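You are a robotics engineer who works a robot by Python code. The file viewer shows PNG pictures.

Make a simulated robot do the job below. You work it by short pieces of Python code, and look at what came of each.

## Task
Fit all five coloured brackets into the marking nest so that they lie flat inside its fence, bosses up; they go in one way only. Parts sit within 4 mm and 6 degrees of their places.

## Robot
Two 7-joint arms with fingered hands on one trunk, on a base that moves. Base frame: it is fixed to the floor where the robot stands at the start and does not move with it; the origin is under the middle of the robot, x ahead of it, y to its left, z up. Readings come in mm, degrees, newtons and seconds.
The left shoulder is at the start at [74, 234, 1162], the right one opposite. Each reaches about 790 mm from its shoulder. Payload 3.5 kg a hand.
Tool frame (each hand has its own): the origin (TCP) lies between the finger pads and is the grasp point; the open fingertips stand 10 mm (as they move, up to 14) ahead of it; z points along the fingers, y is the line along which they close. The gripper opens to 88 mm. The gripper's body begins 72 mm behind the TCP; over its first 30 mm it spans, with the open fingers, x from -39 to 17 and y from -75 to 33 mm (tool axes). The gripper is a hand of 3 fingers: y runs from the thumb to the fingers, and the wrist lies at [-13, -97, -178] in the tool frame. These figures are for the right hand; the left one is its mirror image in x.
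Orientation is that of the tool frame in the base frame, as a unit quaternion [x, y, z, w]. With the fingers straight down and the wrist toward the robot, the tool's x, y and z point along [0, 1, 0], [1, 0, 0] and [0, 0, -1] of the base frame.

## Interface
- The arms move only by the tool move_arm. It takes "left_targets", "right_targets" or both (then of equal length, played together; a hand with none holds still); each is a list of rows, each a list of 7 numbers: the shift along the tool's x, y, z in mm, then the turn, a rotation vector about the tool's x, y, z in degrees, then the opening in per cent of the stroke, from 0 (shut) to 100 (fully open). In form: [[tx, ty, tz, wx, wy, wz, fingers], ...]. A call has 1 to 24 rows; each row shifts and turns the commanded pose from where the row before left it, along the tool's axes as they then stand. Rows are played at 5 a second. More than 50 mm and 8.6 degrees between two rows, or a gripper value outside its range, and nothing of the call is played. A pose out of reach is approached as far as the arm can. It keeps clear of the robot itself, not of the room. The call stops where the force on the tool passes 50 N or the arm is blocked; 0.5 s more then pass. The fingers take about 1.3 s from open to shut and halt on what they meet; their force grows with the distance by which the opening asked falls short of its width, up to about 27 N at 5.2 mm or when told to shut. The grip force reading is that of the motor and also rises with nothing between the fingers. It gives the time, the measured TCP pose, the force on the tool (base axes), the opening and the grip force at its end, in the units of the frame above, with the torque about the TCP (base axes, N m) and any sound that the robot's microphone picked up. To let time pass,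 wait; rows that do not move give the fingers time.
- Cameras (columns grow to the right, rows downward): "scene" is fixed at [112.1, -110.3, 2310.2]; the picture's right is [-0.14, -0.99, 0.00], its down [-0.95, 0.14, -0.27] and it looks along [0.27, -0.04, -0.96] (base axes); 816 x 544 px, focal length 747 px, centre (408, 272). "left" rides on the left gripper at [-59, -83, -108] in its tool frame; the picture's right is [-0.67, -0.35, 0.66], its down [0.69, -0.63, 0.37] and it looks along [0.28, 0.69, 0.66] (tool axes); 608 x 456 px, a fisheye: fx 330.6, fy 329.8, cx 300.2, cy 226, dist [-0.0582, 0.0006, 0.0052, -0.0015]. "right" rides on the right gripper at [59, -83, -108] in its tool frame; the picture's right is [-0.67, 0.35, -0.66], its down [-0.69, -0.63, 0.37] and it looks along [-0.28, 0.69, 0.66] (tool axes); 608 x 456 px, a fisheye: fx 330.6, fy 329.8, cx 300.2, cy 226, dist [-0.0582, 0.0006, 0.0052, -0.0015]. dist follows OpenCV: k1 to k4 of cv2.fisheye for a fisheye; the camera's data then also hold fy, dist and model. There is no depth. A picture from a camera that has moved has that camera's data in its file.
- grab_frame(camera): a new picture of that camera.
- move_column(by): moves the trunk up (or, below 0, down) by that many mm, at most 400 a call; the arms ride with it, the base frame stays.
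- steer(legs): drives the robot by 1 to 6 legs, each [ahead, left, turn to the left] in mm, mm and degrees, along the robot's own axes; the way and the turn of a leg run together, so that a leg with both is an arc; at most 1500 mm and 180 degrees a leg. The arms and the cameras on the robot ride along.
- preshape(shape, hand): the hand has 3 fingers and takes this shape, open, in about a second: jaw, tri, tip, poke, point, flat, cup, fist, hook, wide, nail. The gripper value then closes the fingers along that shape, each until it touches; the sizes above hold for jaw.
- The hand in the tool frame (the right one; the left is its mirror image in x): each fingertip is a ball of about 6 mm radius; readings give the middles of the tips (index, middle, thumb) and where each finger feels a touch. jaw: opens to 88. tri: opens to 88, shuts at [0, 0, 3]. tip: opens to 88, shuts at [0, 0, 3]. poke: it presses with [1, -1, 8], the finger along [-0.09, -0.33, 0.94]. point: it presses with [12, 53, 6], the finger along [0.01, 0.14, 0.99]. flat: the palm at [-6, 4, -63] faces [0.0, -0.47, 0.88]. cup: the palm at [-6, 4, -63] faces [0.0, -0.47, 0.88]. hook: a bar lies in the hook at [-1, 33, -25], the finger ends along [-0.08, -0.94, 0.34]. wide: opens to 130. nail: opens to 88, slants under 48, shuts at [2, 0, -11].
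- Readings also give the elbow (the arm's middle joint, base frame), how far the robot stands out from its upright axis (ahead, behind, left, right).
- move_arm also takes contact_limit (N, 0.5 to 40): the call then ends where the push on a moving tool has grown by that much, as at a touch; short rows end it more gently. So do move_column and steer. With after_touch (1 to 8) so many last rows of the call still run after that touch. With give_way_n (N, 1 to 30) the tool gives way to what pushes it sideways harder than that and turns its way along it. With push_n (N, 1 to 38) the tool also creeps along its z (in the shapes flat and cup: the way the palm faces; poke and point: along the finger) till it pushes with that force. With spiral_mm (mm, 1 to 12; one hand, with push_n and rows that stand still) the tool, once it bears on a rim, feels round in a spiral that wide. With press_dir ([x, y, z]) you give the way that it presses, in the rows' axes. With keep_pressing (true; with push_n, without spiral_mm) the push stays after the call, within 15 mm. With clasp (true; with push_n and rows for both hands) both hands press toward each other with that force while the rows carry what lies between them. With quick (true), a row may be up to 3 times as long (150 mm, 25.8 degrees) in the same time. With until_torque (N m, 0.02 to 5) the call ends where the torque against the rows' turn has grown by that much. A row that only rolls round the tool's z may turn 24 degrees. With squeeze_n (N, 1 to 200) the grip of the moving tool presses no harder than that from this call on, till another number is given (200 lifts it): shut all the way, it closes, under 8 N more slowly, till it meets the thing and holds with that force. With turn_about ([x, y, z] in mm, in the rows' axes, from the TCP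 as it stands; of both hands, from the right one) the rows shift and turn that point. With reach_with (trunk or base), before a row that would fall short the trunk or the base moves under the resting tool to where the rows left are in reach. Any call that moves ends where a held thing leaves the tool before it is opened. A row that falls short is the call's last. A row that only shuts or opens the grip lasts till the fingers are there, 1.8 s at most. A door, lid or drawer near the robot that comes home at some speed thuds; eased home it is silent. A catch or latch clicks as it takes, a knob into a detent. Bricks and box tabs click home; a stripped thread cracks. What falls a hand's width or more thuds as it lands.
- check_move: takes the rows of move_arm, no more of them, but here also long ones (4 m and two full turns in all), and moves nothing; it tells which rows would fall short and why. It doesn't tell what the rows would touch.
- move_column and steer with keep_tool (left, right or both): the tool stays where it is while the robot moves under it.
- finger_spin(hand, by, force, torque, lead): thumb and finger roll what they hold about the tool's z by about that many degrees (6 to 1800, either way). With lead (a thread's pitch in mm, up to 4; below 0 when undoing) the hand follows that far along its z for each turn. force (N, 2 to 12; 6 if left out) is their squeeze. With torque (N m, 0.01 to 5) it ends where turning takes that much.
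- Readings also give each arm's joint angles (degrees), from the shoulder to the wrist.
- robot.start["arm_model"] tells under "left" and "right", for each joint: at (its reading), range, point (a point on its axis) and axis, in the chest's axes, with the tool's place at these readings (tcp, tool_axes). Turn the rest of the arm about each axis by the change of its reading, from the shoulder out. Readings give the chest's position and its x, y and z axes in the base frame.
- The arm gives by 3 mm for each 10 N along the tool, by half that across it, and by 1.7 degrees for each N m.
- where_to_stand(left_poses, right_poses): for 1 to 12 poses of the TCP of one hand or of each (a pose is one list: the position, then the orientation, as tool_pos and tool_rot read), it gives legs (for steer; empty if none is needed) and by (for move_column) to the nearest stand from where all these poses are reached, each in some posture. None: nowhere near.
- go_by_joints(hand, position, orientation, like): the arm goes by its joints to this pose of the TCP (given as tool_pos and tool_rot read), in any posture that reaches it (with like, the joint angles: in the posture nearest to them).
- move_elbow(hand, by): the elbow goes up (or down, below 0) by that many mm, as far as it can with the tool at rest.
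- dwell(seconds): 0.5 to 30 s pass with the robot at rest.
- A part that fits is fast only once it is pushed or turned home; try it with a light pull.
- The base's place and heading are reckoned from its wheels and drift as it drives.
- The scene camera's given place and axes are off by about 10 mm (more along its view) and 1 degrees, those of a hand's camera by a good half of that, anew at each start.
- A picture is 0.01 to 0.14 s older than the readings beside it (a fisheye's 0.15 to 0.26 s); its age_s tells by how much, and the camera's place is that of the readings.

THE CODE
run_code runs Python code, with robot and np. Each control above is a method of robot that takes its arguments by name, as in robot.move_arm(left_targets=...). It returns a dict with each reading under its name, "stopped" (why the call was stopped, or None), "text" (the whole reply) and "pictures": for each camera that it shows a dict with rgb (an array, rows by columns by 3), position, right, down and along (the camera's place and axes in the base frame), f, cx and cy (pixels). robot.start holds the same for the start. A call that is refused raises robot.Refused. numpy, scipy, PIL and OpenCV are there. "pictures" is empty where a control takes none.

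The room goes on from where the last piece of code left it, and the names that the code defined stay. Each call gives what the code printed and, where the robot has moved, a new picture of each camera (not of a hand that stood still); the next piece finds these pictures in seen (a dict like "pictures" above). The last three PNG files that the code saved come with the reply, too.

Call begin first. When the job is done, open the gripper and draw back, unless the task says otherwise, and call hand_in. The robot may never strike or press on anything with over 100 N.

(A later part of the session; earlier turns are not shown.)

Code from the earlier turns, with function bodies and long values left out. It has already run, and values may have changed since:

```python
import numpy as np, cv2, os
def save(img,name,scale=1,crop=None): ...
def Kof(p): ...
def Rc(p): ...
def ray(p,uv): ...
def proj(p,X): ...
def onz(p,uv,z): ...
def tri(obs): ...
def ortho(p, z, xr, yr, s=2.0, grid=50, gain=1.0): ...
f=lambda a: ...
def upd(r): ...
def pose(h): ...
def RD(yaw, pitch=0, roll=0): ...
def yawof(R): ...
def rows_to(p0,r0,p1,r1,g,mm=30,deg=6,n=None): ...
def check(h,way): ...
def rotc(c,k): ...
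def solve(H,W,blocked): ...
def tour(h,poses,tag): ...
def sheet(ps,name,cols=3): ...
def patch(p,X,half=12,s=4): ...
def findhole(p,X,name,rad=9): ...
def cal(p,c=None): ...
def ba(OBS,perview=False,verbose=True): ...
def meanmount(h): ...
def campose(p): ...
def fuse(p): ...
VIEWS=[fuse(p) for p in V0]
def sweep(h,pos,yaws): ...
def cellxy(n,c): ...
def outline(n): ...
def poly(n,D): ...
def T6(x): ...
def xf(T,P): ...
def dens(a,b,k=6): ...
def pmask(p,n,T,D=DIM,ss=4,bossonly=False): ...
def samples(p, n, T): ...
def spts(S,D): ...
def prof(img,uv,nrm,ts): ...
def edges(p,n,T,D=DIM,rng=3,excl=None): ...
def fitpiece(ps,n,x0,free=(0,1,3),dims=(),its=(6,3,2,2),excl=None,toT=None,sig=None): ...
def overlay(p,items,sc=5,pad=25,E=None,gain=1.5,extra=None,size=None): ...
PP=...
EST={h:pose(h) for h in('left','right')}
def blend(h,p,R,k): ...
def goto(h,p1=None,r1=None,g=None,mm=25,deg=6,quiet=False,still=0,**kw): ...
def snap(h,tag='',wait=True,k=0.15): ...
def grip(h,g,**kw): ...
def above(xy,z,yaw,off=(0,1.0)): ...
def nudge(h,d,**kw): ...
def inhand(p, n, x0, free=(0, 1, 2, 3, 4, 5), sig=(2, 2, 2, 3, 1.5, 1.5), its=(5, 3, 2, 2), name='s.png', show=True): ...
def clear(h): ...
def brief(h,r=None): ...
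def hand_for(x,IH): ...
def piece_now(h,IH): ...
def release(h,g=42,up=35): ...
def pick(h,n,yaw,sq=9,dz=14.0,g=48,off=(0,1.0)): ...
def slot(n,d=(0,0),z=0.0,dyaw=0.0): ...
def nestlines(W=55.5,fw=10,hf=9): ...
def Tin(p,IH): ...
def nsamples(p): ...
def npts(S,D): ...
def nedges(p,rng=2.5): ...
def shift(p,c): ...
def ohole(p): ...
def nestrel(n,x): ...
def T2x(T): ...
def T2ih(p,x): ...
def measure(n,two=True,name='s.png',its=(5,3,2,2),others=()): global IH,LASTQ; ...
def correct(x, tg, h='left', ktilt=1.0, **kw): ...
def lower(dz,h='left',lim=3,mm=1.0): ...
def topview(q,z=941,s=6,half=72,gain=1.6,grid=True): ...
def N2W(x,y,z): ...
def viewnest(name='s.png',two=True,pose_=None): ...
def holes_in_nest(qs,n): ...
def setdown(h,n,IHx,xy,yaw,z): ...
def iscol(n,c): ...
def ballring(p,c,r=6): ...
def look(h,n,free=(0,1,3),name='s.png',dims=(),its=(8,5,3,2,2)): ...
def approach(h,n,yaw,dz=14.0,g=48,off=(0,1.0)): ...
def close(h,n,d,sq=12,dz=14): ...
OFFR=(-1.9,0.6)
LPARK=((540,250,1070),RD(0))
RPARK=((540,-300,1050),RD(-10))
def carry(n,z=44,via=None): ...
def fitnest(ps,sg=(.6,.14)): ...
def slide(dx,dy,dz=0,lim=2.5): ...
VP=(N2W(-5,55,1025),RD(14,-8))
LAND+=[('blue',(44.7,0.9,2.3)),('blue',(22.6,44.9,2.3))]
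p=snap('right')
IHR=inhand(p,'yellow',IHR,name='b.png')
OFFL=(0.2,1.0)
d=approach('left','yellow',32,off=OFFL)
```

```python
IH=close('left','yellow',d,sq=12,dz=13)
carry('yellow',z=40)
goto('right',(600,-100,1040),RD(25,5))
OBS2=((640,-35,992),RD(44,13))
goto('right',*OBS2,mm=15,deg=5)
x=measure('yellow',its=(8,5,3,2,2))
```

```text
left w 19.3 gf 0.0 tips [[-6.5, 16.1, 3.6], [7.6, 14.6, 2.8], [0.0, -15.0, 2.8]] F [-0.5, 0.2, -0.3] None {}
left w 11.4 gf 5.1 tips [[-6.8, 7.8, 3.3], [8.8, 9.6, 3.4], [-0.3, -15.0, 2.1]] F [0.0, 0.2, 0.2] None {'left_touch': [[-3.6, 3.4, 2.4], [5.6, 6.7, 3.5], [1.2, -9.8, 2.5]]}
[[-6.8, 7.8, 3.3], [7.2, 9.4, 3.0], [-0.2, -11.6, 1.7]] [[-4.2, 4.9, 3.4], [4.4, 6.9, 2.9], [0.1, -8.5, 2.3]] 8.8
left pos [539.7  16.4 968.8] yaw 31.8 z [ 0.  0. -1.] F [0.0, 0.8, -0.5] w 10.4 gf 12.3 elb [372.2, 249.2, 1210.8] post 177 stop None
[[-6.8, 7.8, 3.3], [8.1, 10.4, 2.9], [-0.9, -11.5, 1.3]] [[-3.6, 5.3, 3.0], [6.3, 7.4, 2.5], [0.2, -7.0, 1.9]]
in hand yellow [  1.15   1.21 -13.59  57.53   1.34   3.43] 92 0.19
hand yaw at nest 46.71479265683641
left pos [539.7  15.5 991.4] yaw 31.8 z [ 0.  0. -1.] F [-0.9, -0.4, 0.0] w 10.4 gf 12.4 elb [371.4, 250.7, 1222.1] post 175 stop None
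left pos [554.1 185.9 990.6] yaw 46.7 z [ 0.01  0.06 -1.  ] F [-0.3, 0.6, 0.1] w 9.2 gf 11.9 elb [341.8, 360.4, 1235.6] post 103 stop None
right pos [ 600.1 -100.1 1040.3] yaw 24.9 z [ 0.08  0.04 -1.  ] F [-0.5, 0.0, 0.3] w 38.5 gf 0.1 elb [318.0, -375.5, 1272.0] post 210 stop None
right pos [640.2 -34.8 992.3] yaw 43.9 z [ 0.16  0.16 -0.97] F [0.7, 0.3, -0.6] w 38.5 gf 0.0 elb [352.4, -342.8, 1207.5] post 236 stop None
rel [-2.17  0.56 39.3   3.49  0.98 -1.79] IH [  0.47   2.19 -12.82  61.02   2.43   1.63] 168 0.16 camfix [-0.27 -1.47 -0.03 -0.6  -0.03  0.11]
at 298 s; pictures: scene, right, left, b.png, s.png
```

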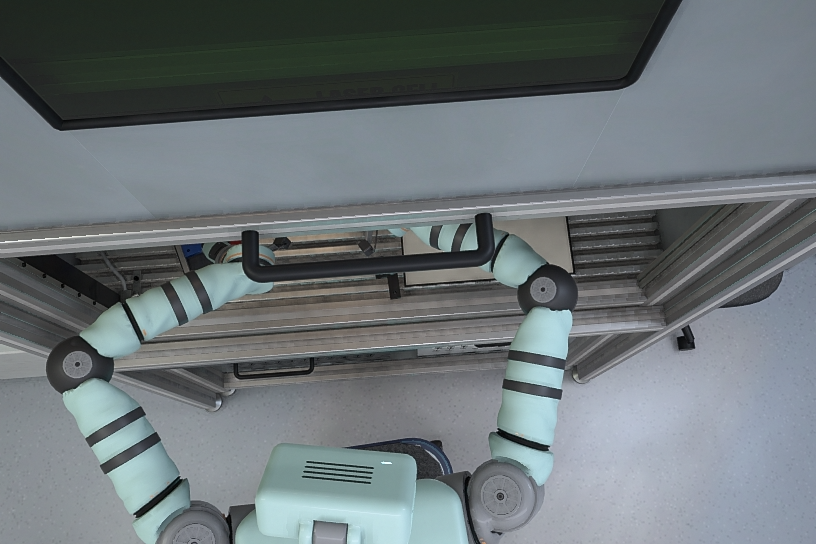

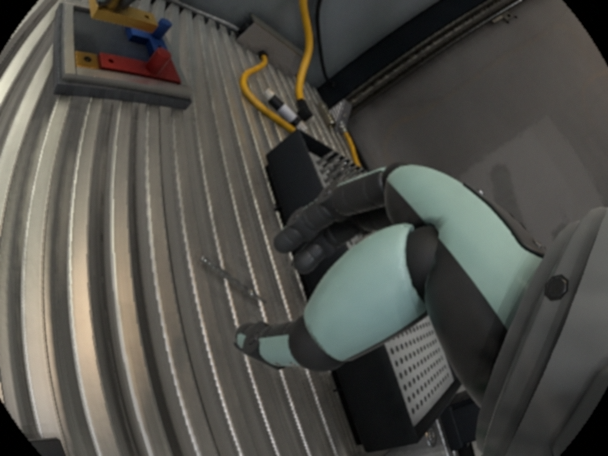

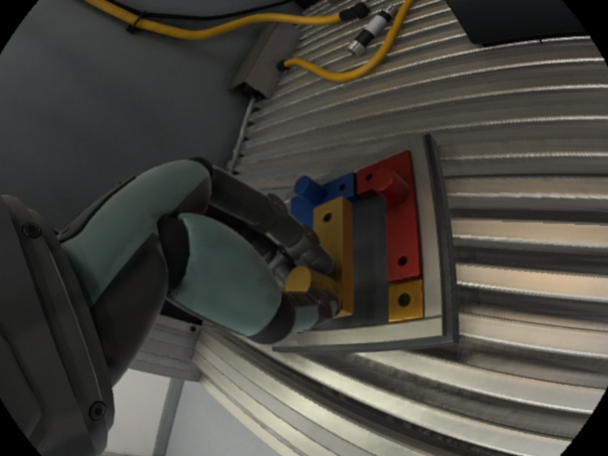

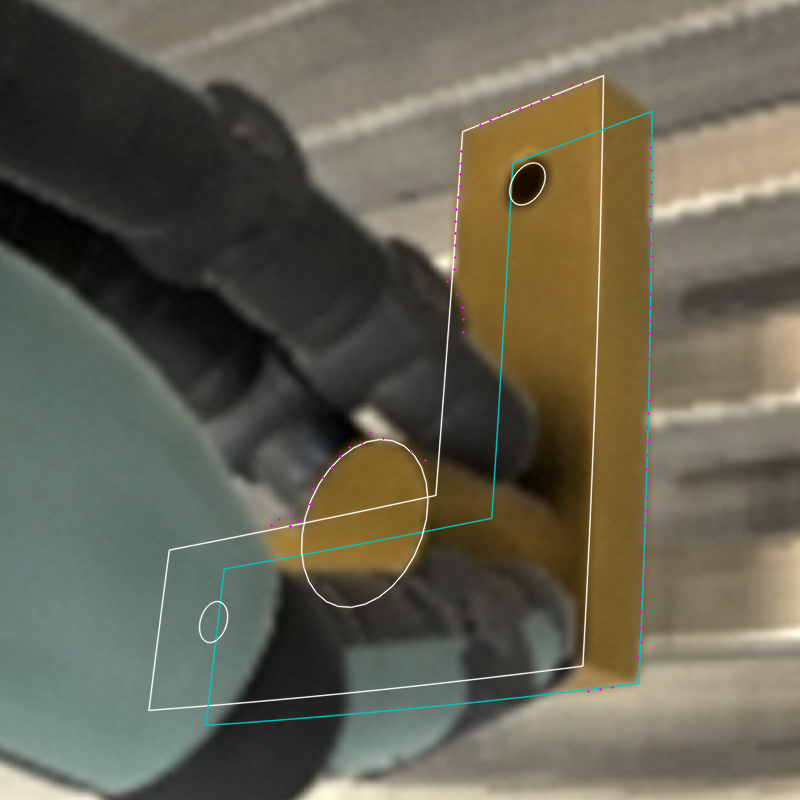

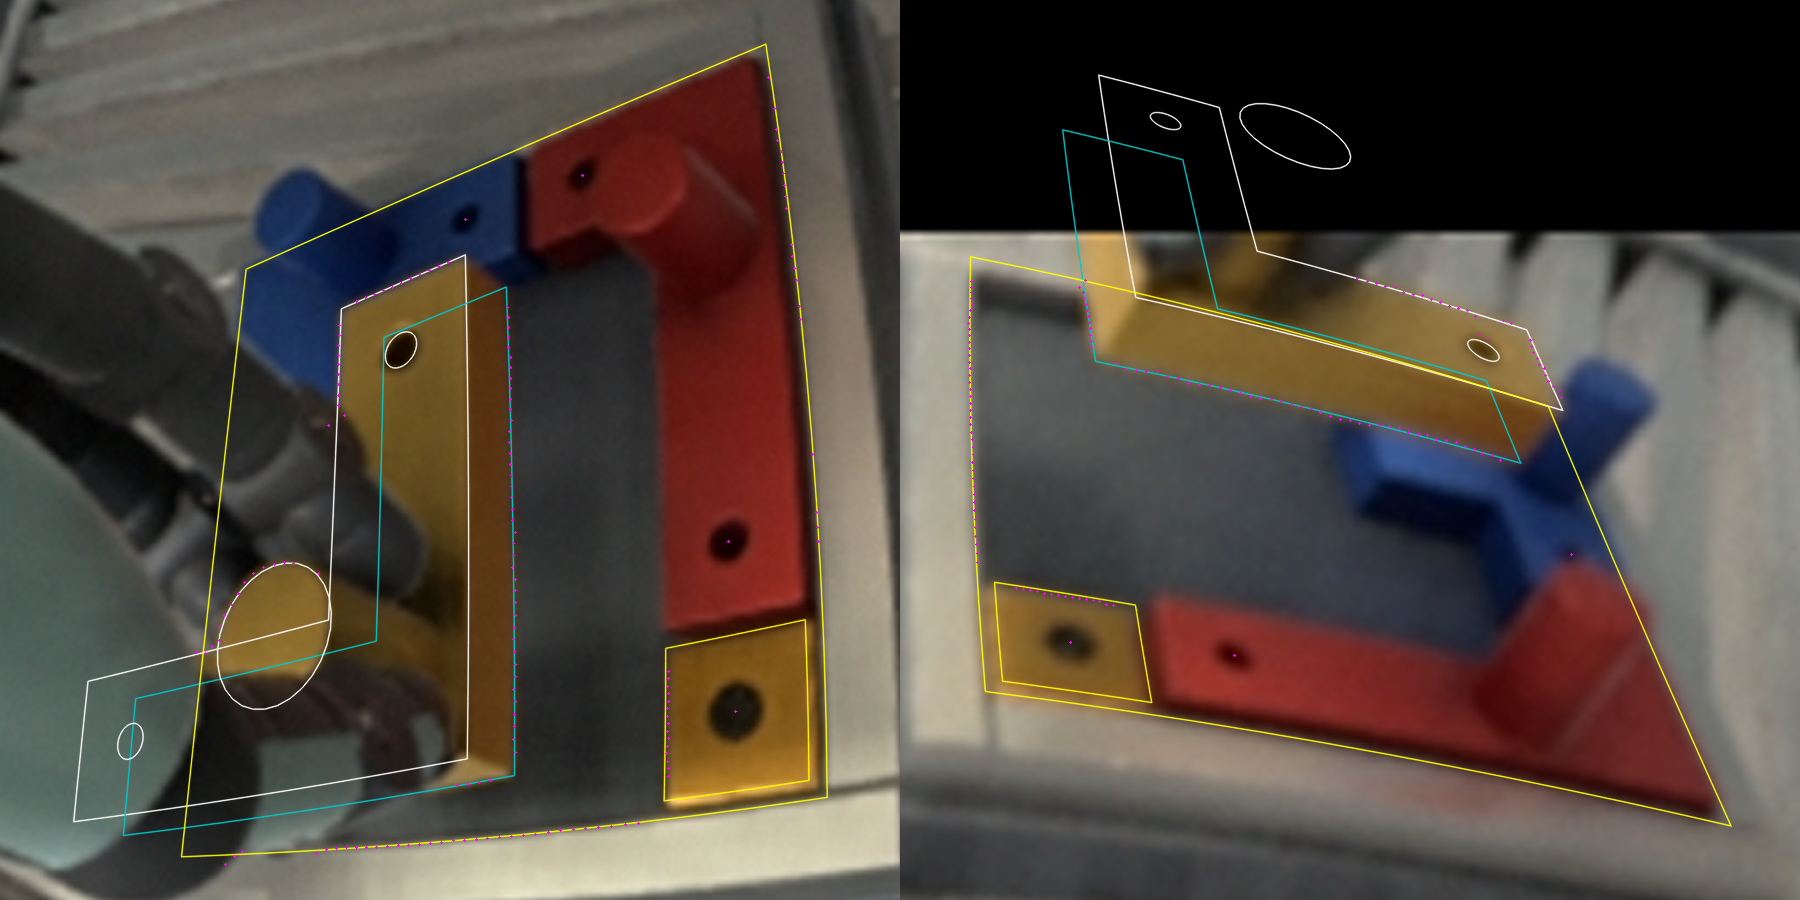

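```python
correct(x,slot('yellow',d=(2,2),z=15.5),mm=5,deg=1,contact_limit=4)
x=measure('yellow',name='a.png')
e=nestrel('yellow',x)
correct(x,slot('yellow',d=(2,2),z=13),ktilt=0.7,mm=1,deg=0.7,contact_limit=3)
x=measure('yellow')
```

```text
left pos [557.9 188.5 967.4] yaw 43.5 z [ 0.03  0.03 -1.  ] F [-0.1, -0.1, -0.7] w 10.2 gf 12.0 elb [338.1, 373.4, 1212.6] post 95 stop None
rel [ 1.89  1.25 15.76 -3.73  0.43  0.46] IH [  0.19   2.56 -12.65  57.19   2.59   1.92] 170 0.16 camfix [-0.24 -0.31 -0.53 -0.44 -0.02  0.01]
left pos [558.4 189.4 965.7] yaw 47.3 z [ 0.04  0.04 -1.  ] F [-0.1, 0.2, -1.1] w 10.6 gf 11.8 elb [343.7, 363.8, 1215.3] post 99 stop None
rel [ 2.82  2.17 13.03  0.05 -1.29 -0.65] IH [  0.68   1.88 -13.29  57.27   1.19   1.1 ] 178 0.18 camfix [-0.11 -0.33 -0.37 -0.4   0.15 -0.02]
at 302 s; pictures: scene, left, a.png, s.png
```

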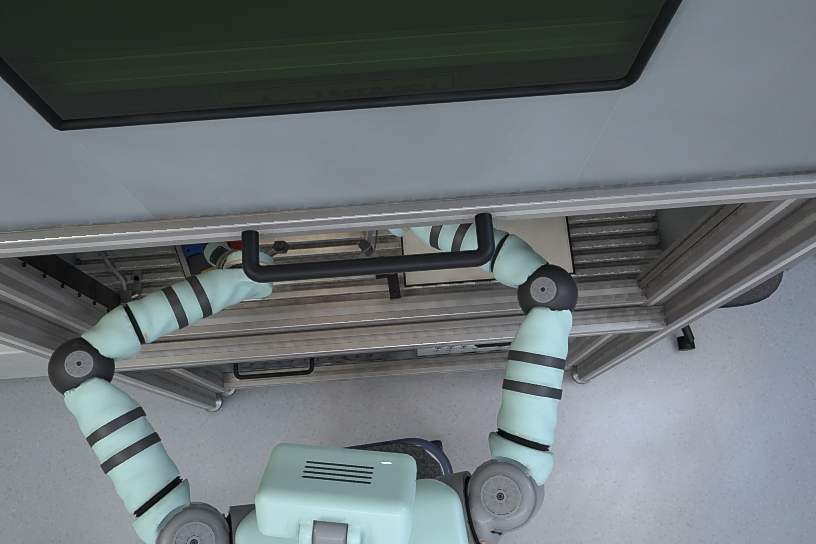

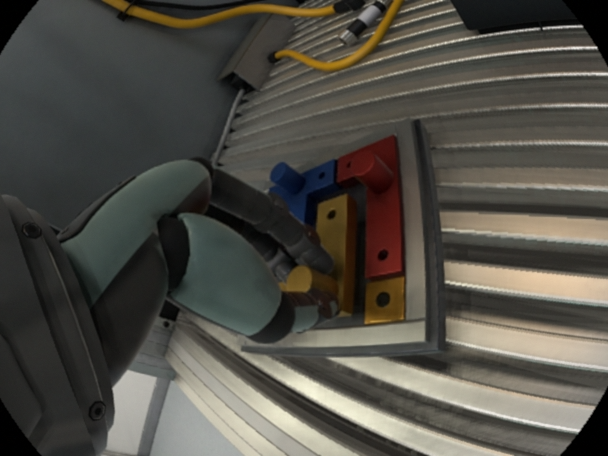

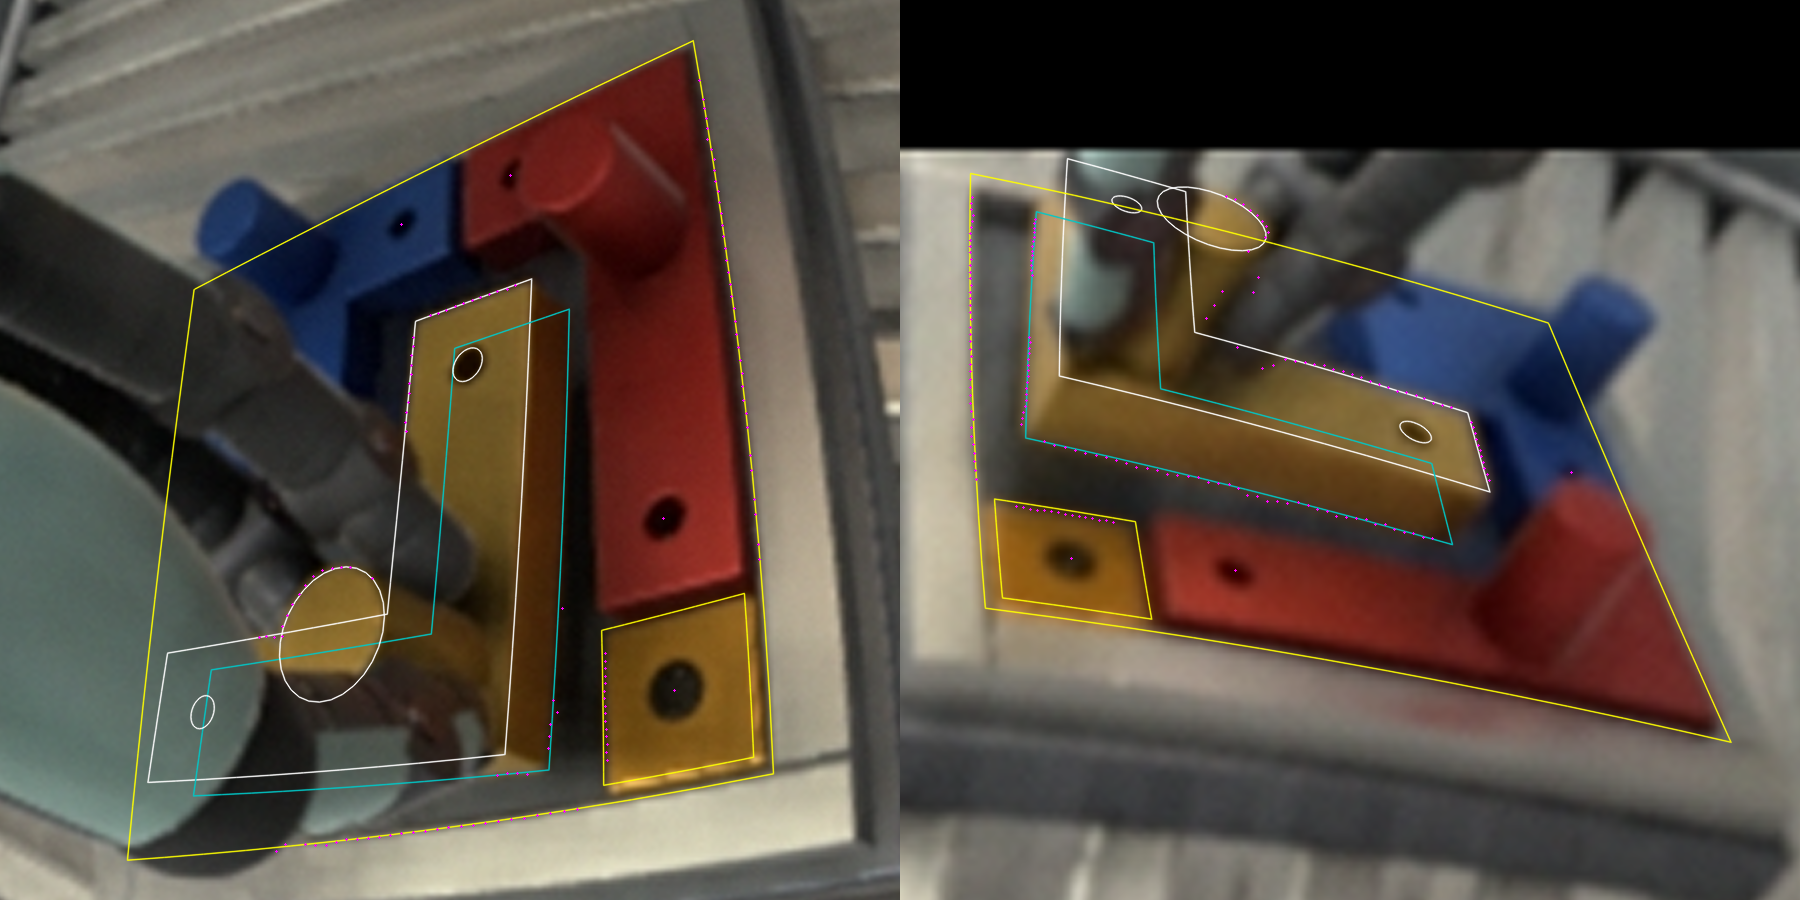

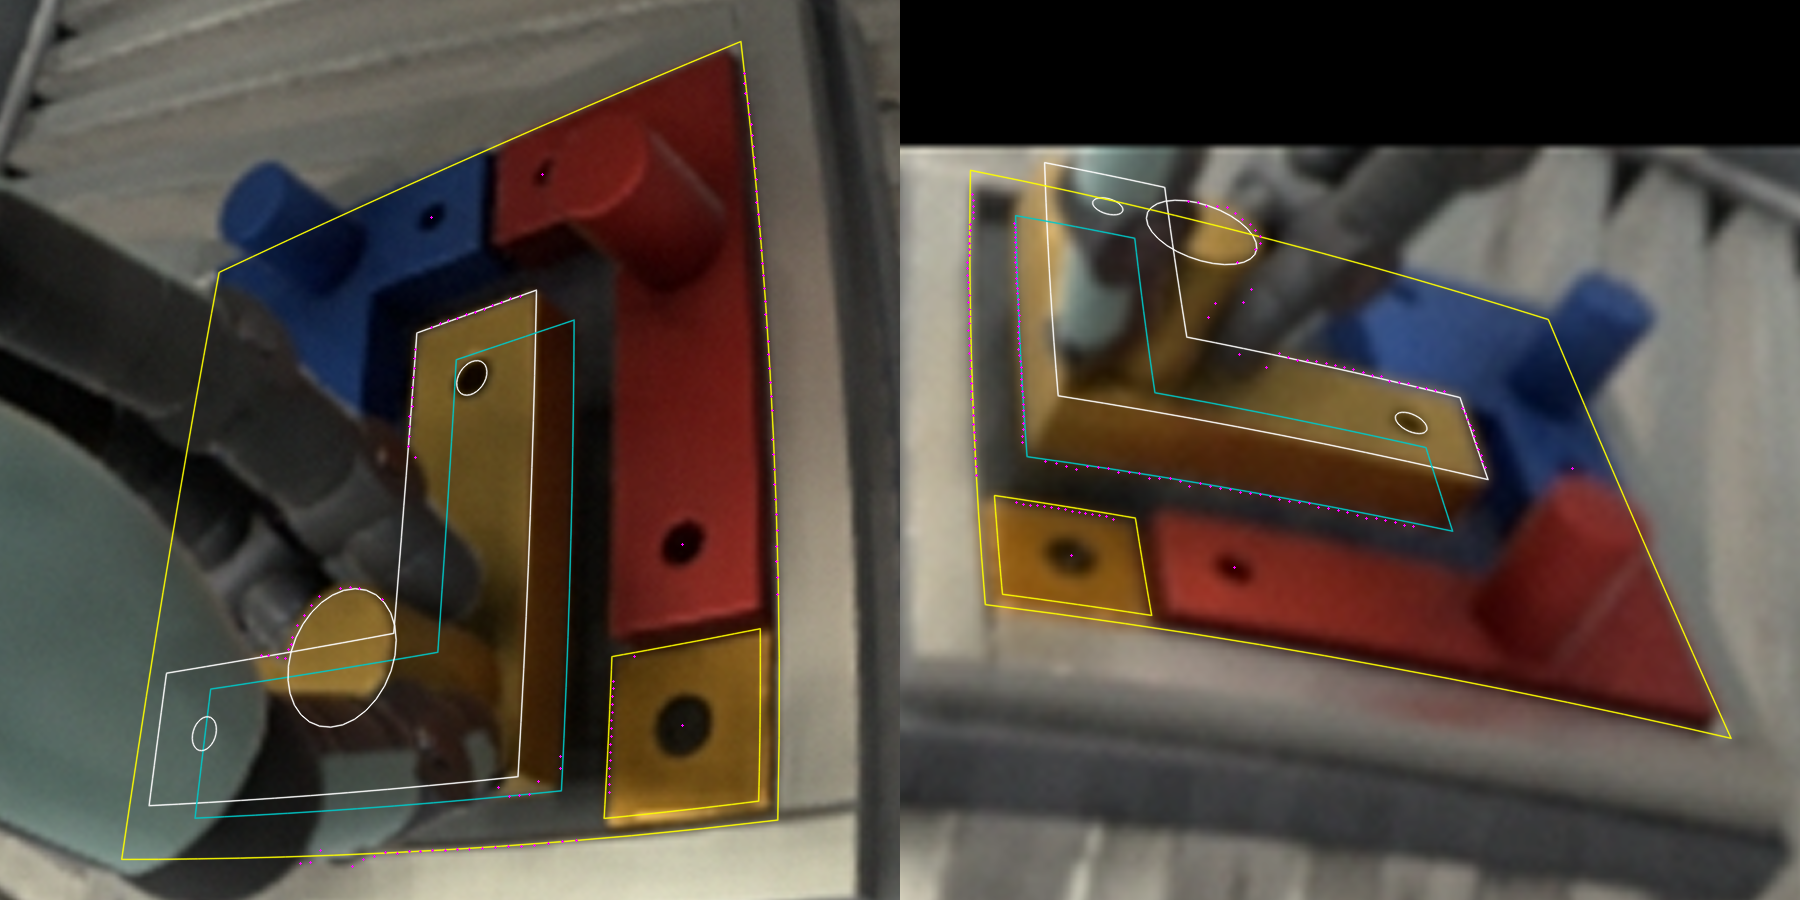

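```python
lower(15)
x=measure('yellow',name='a.png')
e=nestrel('yellow',x)
if e[2]<3.6:
    slide(-0.9-e[0],-0.9-e[1],dz=0.2)
    x=measure('yellow')
```

```text
! off by 3.7 mm 0.2 deg stopped in row 14 (left hand): the force on the tool changed by as much as was asked; the commanded pose now lies on the row's line, as far along as the tool got
left pos [558.6 188.2 953.7] yaw 47.3 z [ 0.04  0.04 -1.  ] F [0.2, 0.5, 0.1] w 10.7 gf 11.6 elb [346.8, 362.9, 1209.3] post 98 stop stopped in row 14 (left hand): the force on the tool changed by as much as was asked; the commanded pose now lies on the row's line, as far along as the tool got
   went down 11.5
rel [ 2.56  0.56  2.91  1.25 -0.18  1.73] IH [ -0.16   1.28 -11.8   58.29   2.31   3.53] 146 0.31 camfix [-0.14  0.08 -0.22 -0.52  0.1   0.02]
  ! off by 0.6 mm 0.1 deg stopped in row 10 (left hand): the force on the tool changed by as much as was asked; the commanded pose now lies on the row's line, as far along as the tool got
left pos [555.4 187.2 953.5] yaw 47.2 z [ 0.04  0.04 -1.  ] F [0.5, 0.0, -0.4] w 10.7 gf 12.3 elb [344.1, 362.4, 1206.6] post 100 stop stopped in row 10 (left hand): the force on the tool changed by as much as was asked; the commanded pose now lies on the row's line, as far along as the tool got
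rel [-0.18  0.89  2.45 -0.28 -0.68 -1.14] IH [  0.85   2.04 -12.41  56.76   1.74   0.68] 120 0.22 camfix [-0.22 -0.69 -0.49 -0.63  0.09  0.04]
at 309 s; pictures: scene, left, a.png, s.png
```

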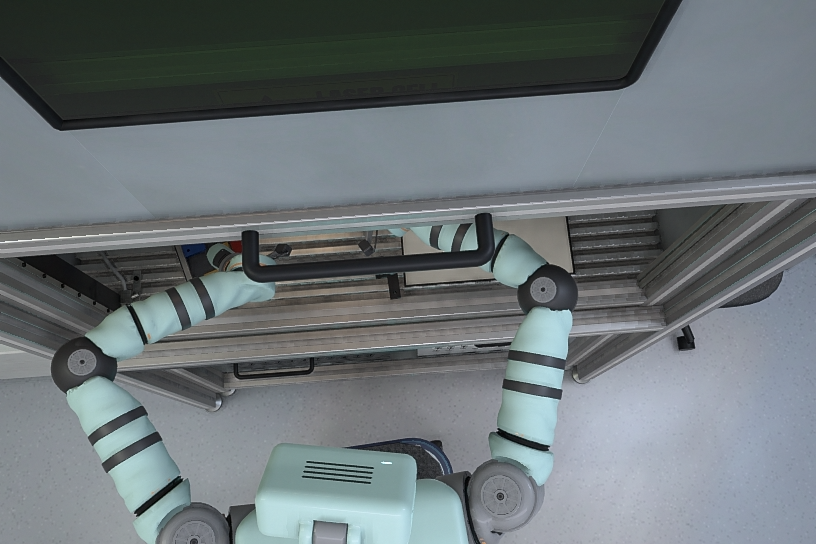

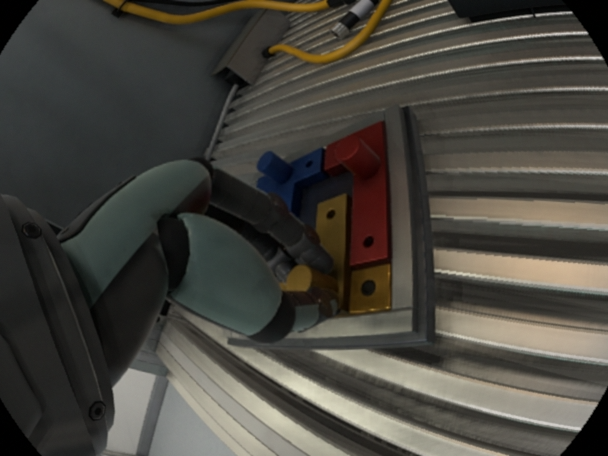

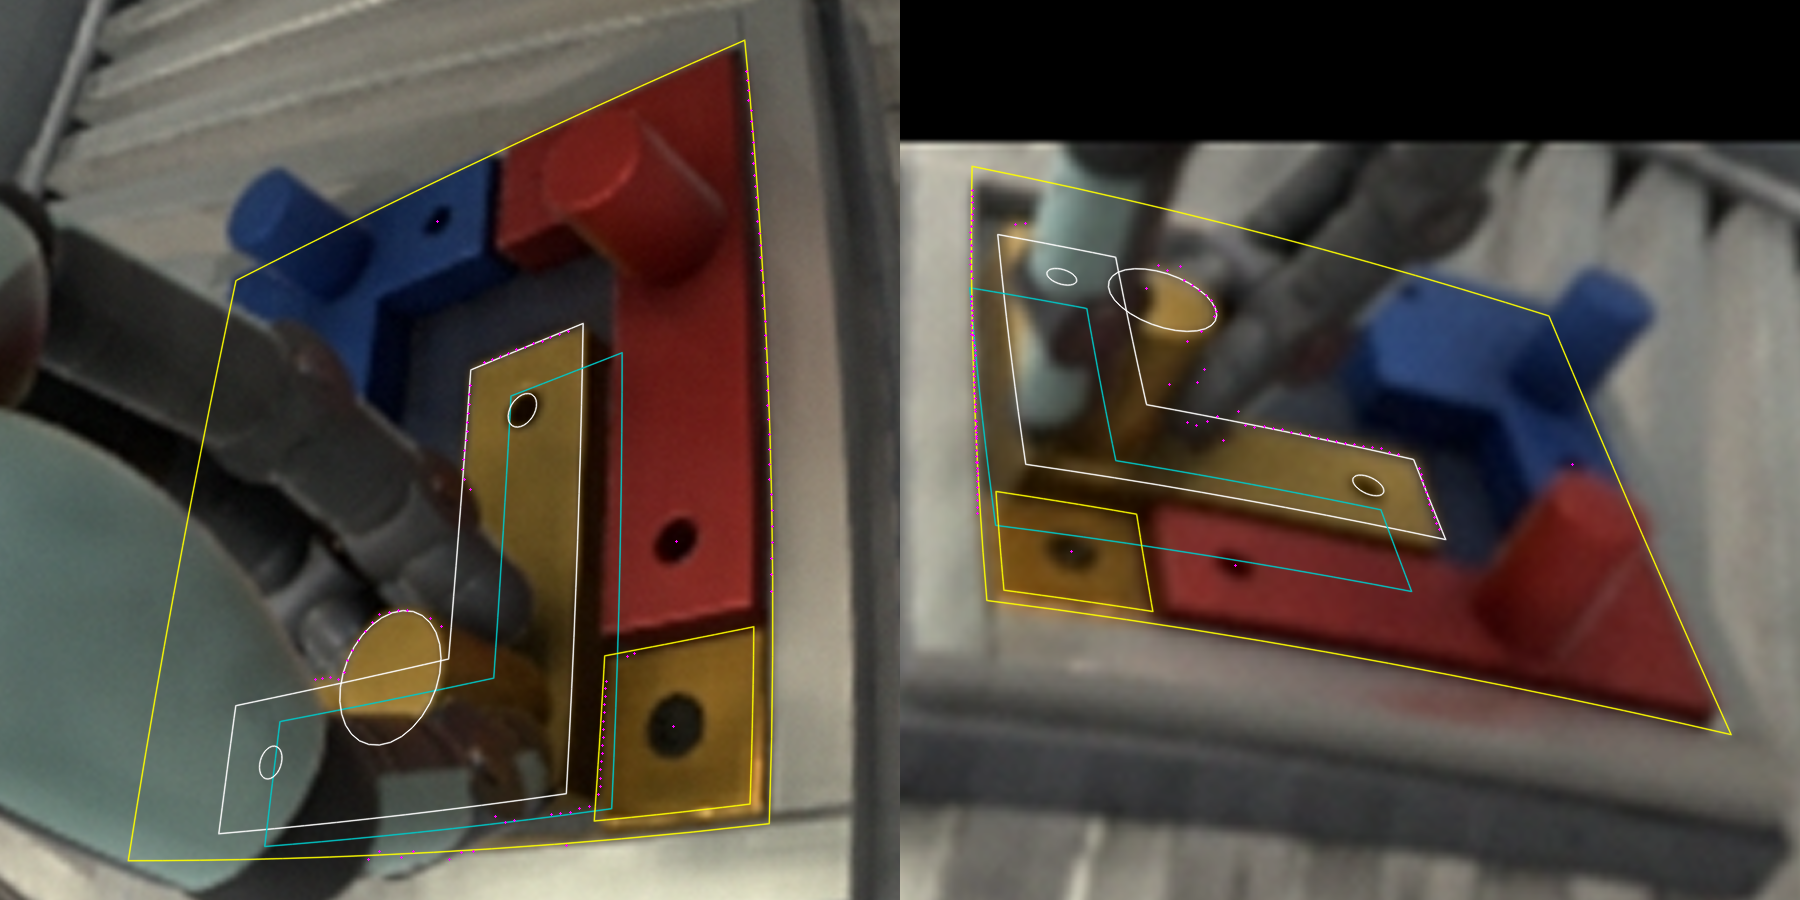

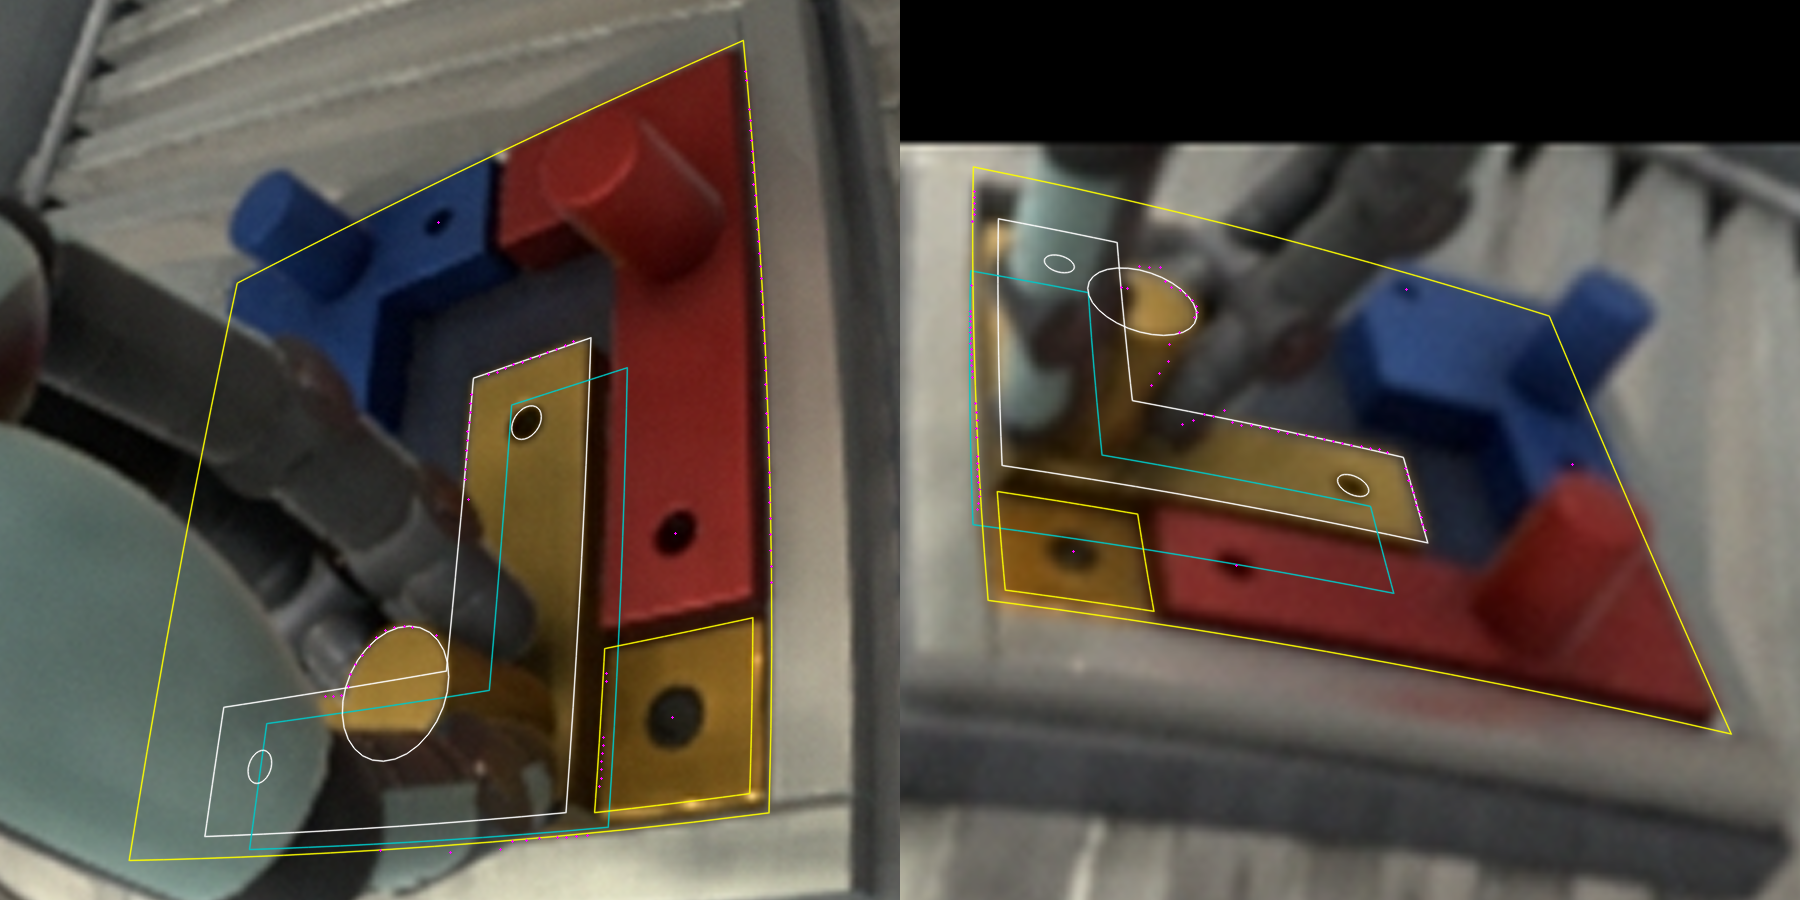

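```python
slide(0.0,-2.0)
release('left',g=36,up=45)
qs=viewnest(pose_=VP)
for n in('red','blue','yellow'): holes_in_nest(qs,n)
```

```text
left pos [555.2 186.4 954.1] yaw 47.3 z [ 0.04  0.04 -1.  ] F [0.3, 0.4, 1.7] w 10.7 gf 11.8 elb [342.2, 363.9, 1208.0] post 100 stop None
left w 20.0 gf 0.0 tips [[-8.0, 15.6, 3.4], [7.8, 15.3, 2.8], [0.2, -15.9, 1.2]] F [0.3, 0.6, 0.1] None {}
left w 31.5 gf 0.0 tips [[-8.7, 22.4, 4.1], [6.5, 22.1, 2.7], [-0.1, -21.8, 1.9]] F [1.0, -0.5, 0.2] None {}
left pos [556.2 186.3 999. ] yaw 47.3 z [ 0.04  0.04 -1.  ] F [0.7, -0.1, 0.2] w 31.7 gf 0.0 elb [335.5, 367.7, 1234.3] post 101 stop None
left pos [ 574.9  273.3 1025. ] yaw 13.8 z [-0.14 -0.03 -0.99] F [0.3, 0.6, 0.7] w 31.7 gf 0.2 elb [279.0, 453.8, 1210.5] post 70 stop None
red (0, 0) 3d offset [-0.04 -0.78 -0.2 ] [0.1, 0.1]
red (3, 1) offset [ 0.11 -0.69]
blue (1, 0) 3d offset [0.42 0.84 0.42] [0.0, 0.0]
blue (0, 2) 3d offset [0.43 0.92 0.12] [0.1, 0.1]
yellow (0, 0) 3d offset [-0.86 -0.83 -0.09] [0.0, 0.0]
yellow (2, 2) 3d offset [-0.18 -0.3  -0.17] [0.0, 0.0]
at 316 s; pictures: scene, left, s.png
```

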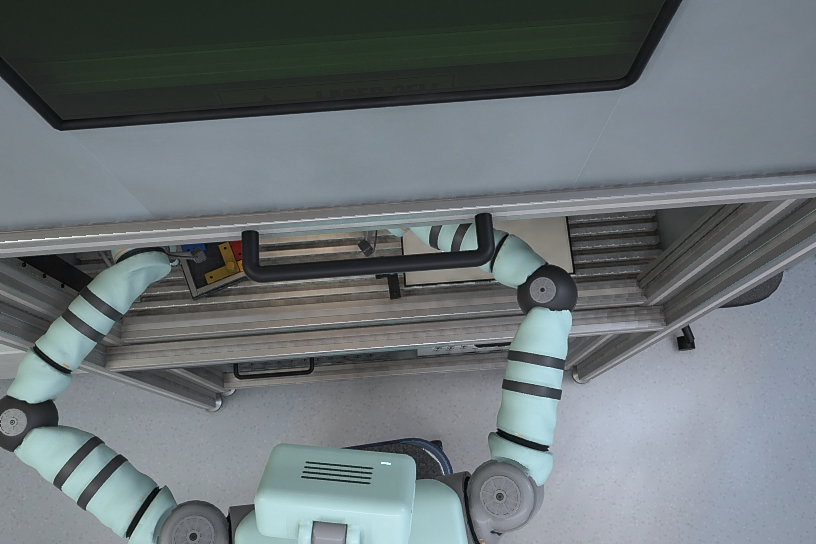

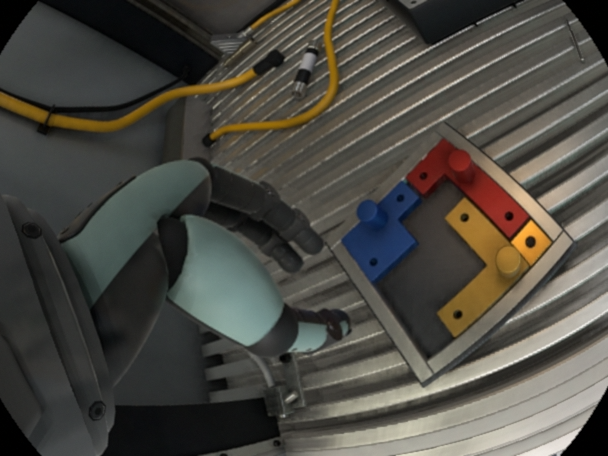

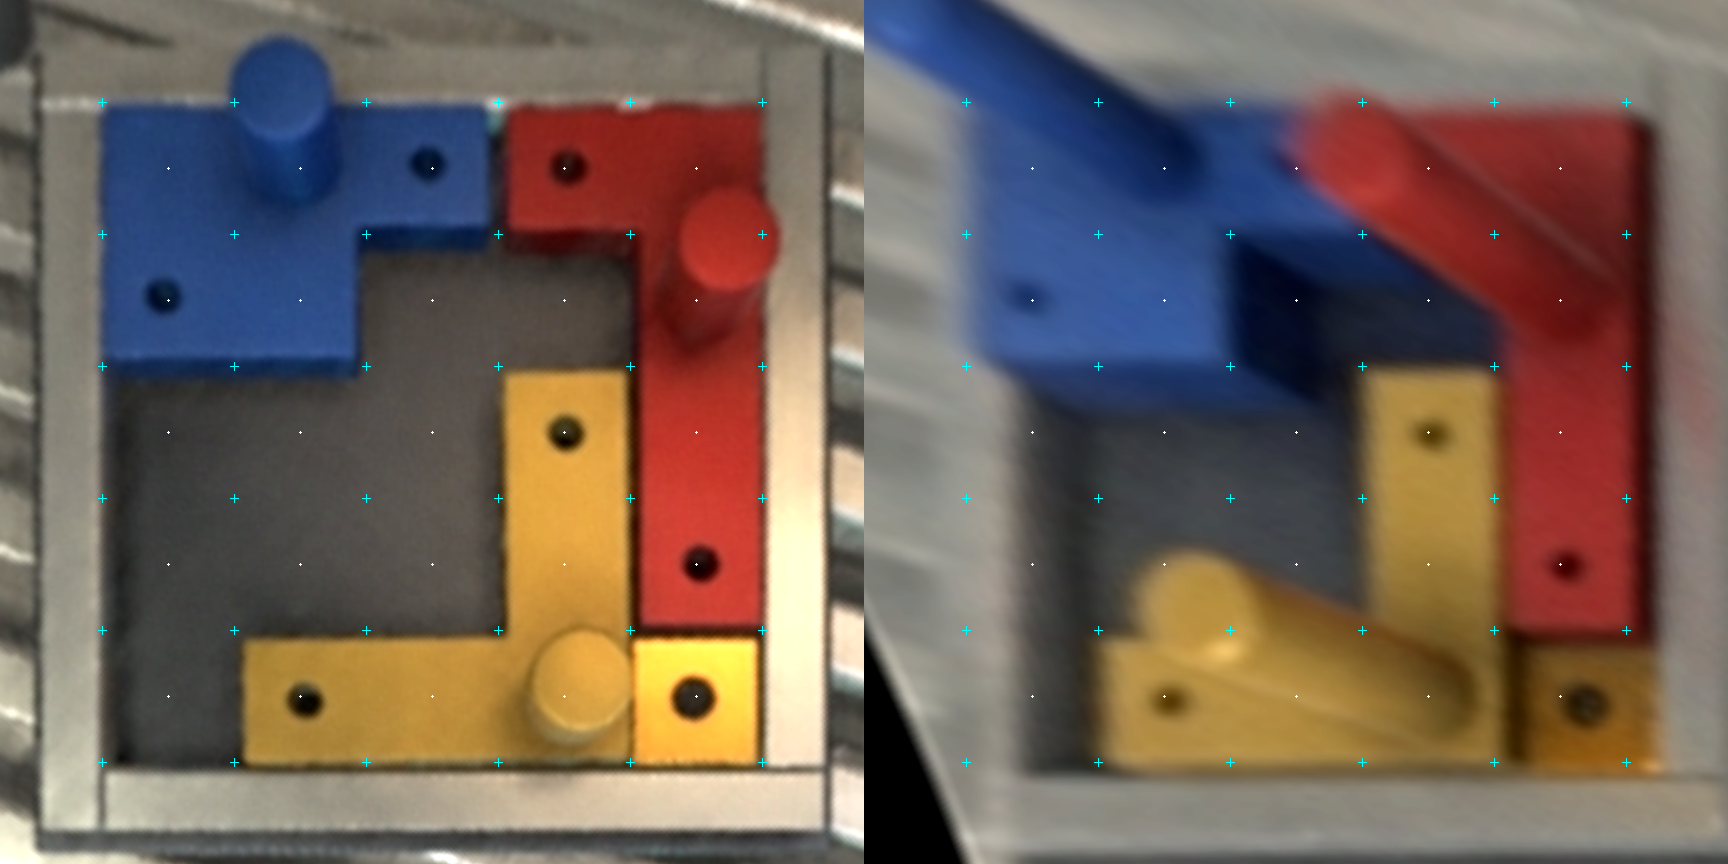

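```python
LAND+=[('yellow',(-44.85,21.17,2.3)),('yellow',(-0.18,-22.3,2.3))]
goto('left',*LPARK)
PP['black']=np.array([508,-114,929.3,-0.2,0,0])
goto('right',(560,-100,1010),RD(15))
d=approach('right','black',15,off=OFFR,g=44)
```

```text
left pos [ 540.4  249.2 1069.6] yaw -0.0 z [ 0.01  0.   -1.  ] F [-0.1, 0.2, 0.1] w 31.7 gf 0.1 elb [248.3, 474.5, 1224.3] post 92 stop None
right pos [ 559.9  -99.  1008.5] yaw 15.1 z [-0.  0. -1.] F [0.3, 0.8, -0.4] w 38.5 gf 0.1 elb [319.5, -372.9, 1272.7] post 212 stop None
right pos [ 505.8 -111.   970.8] yaw 15.2 z [ 0.  0. -1.] F [0.8, -0.1, 0.4] w 38.7 gf 0.2 elb [311.4, -395.9, 1261.1] post 193 stop None
black [ 508.1  -115.62  929.3     0.01] 159 0.27 {} in tool [-4.33  2.32 42.39]
right pos [ 505.5 -113.4  941.9] yaw 15.2 z [-0.  0. -1.] F [-0.1, 0.8, 0.2] w 38.7 gf 0.0 elb [315.0, -394.5, 1244.3] post 193 stop None
right w 27.9 gf 0.0 tips [[7.0, 19.1, 2.8], [-6.9, 20.1, 3.5], [-0.3, -20.5, 1.8]] F [-0.1, -0.7, 0.2] None {}
black [ 508.44 -115.22  929.3    -0.08] 146 0.25 {} in tool [-0.48  1.01 13.78]
offset [1.42 0.41 0.  ]
at 324 s; pictures: scene, right, left, s.png, a.png
```

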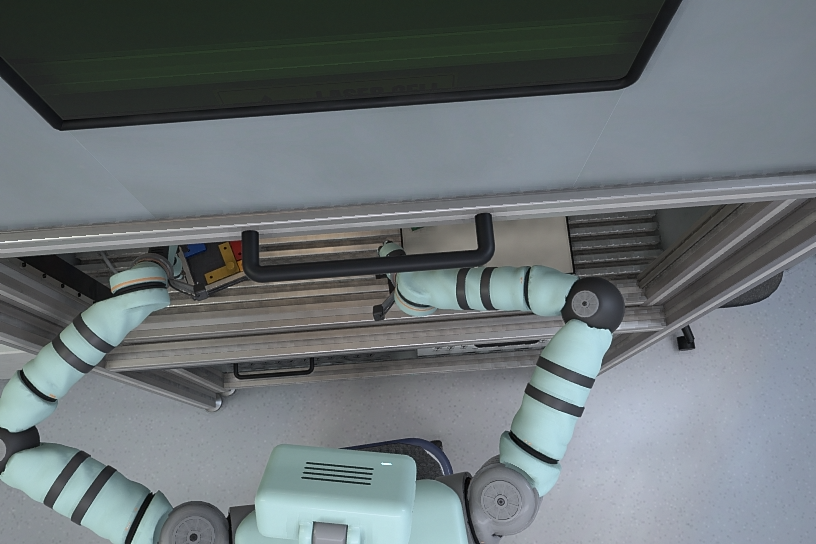

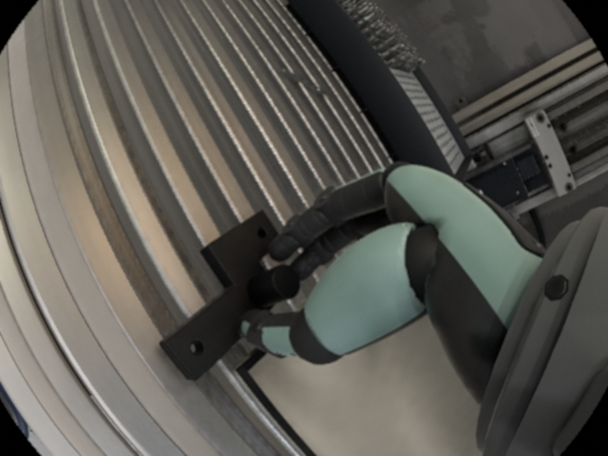

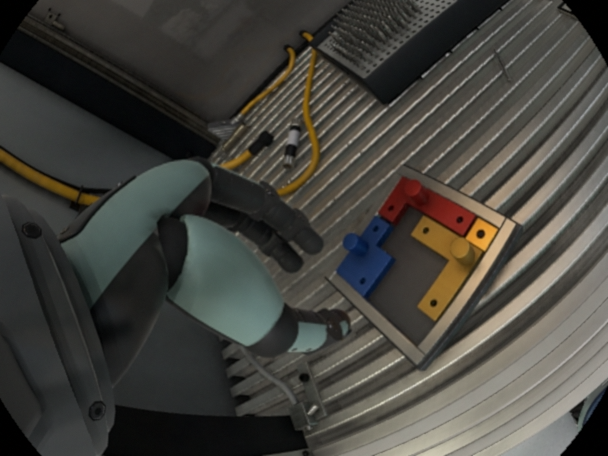

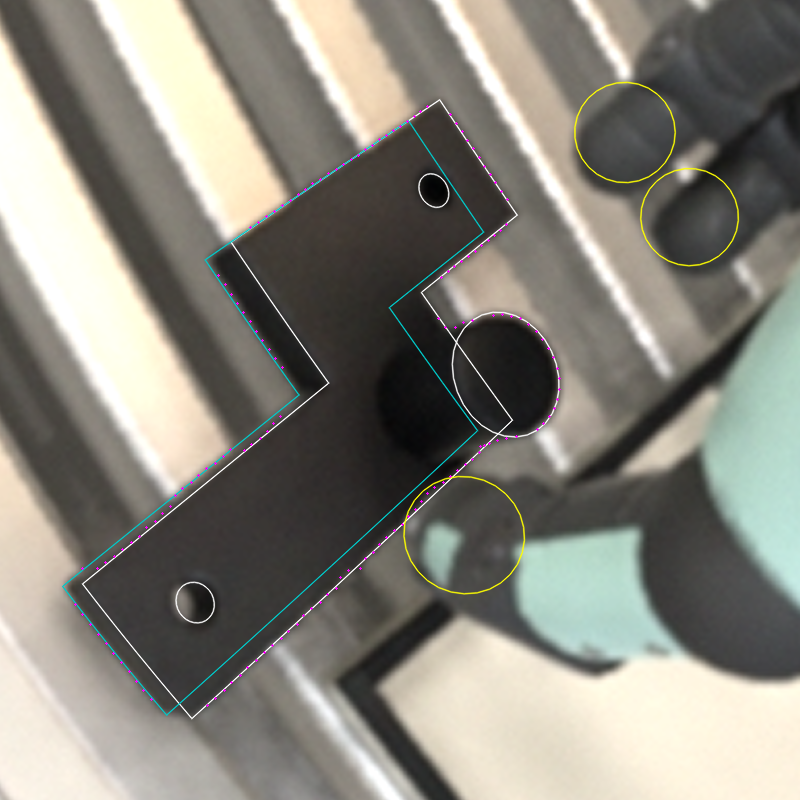

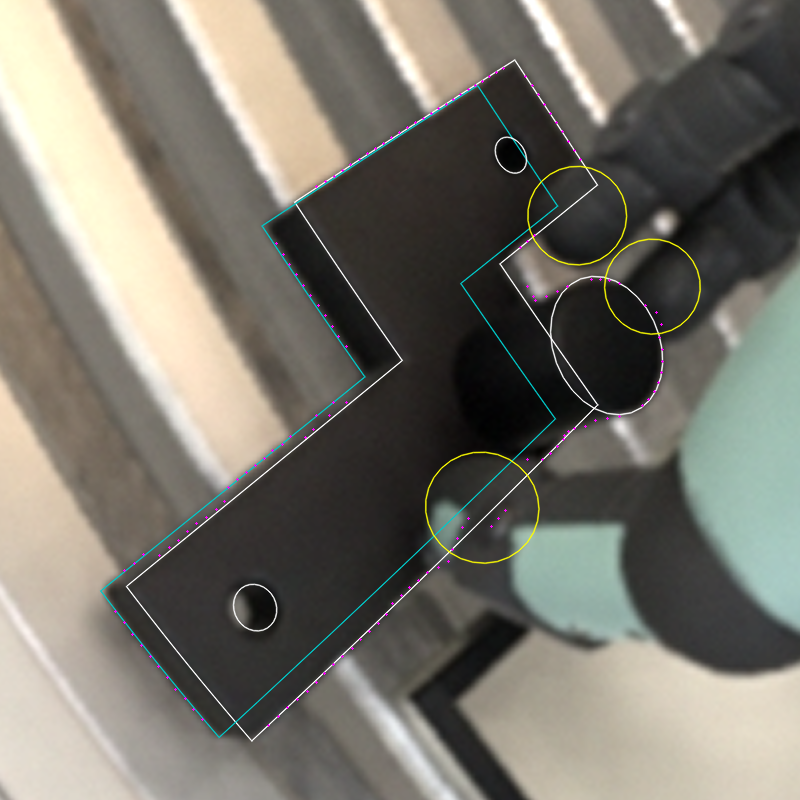

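```python
IHR=close('right','black',d,sq=13)
pv=[cal(v) for v in VIEWS if v['hand']=='left' and v['tag']=='blue'][-1]
ims=[]
for h_ in(-20,-5,25,50,75,105):
    im=overlay(pv,[('black',Tin(pv,[1.5,0.5,-14,-75.7-h_,0,0]))],size=500,pad=10); cv2.putText(im,str(h_),(10,30),0,1,(255,255,0),2); ims.append(im)
sheet(ims,'s.png')
```

```text
right w 18.4 gf 0.0 tips [[7.5, 14.5, 3.1], [-6.6, 15.9, 3.6], [0.6, -16.0, 3.0]] F [-0.3, 0.3, -0.3] None {}
right w 9.7 gf 13.3 tips [[6.9, 10.1, 3.1], [-8.9, 10.0, 2.9], [-0.3, -10.6, 1.9]] F [0.3, 0.0, -0.3] None {'right_touch': [[5.0, 8.0, 3.3], [-5.1, 8.1, 3.6], [-0.2, -6.4, 2.2]]}
[[6.9, 10.1, 3.1], [-8.9, 10.0, 2.9], [-0.3, -10.6, 1.9]] [[4.6, 8.5, 2.9], [-5.0, 7.5, 4.1], [0.0, -7.0, 2.1]] 13.6
right pos [ 506.9 -113.4  968. ] yaw 15.2 z [-0.  0. -1.] F [0.3, -0.3, -0.8] w 9.6 gf 12.7 elb [312.6, -395.1, 1260.2] post 193 stop None
[[6.9, 10.1, 3.1], [-8.9, 10.0, 2.9], [-0.3, -10.6, 1.9]] [[5.0, 8.0, 2.8], [-4.8, 8.4, 3.7], [0.2, -6.8, 1.5]]
in hand black [  0.84  -2.36 -13.4  -16.1   -0.35   0.86] 147 0.36
at 330 s; pictures: scene, right, b.png, s.png
```

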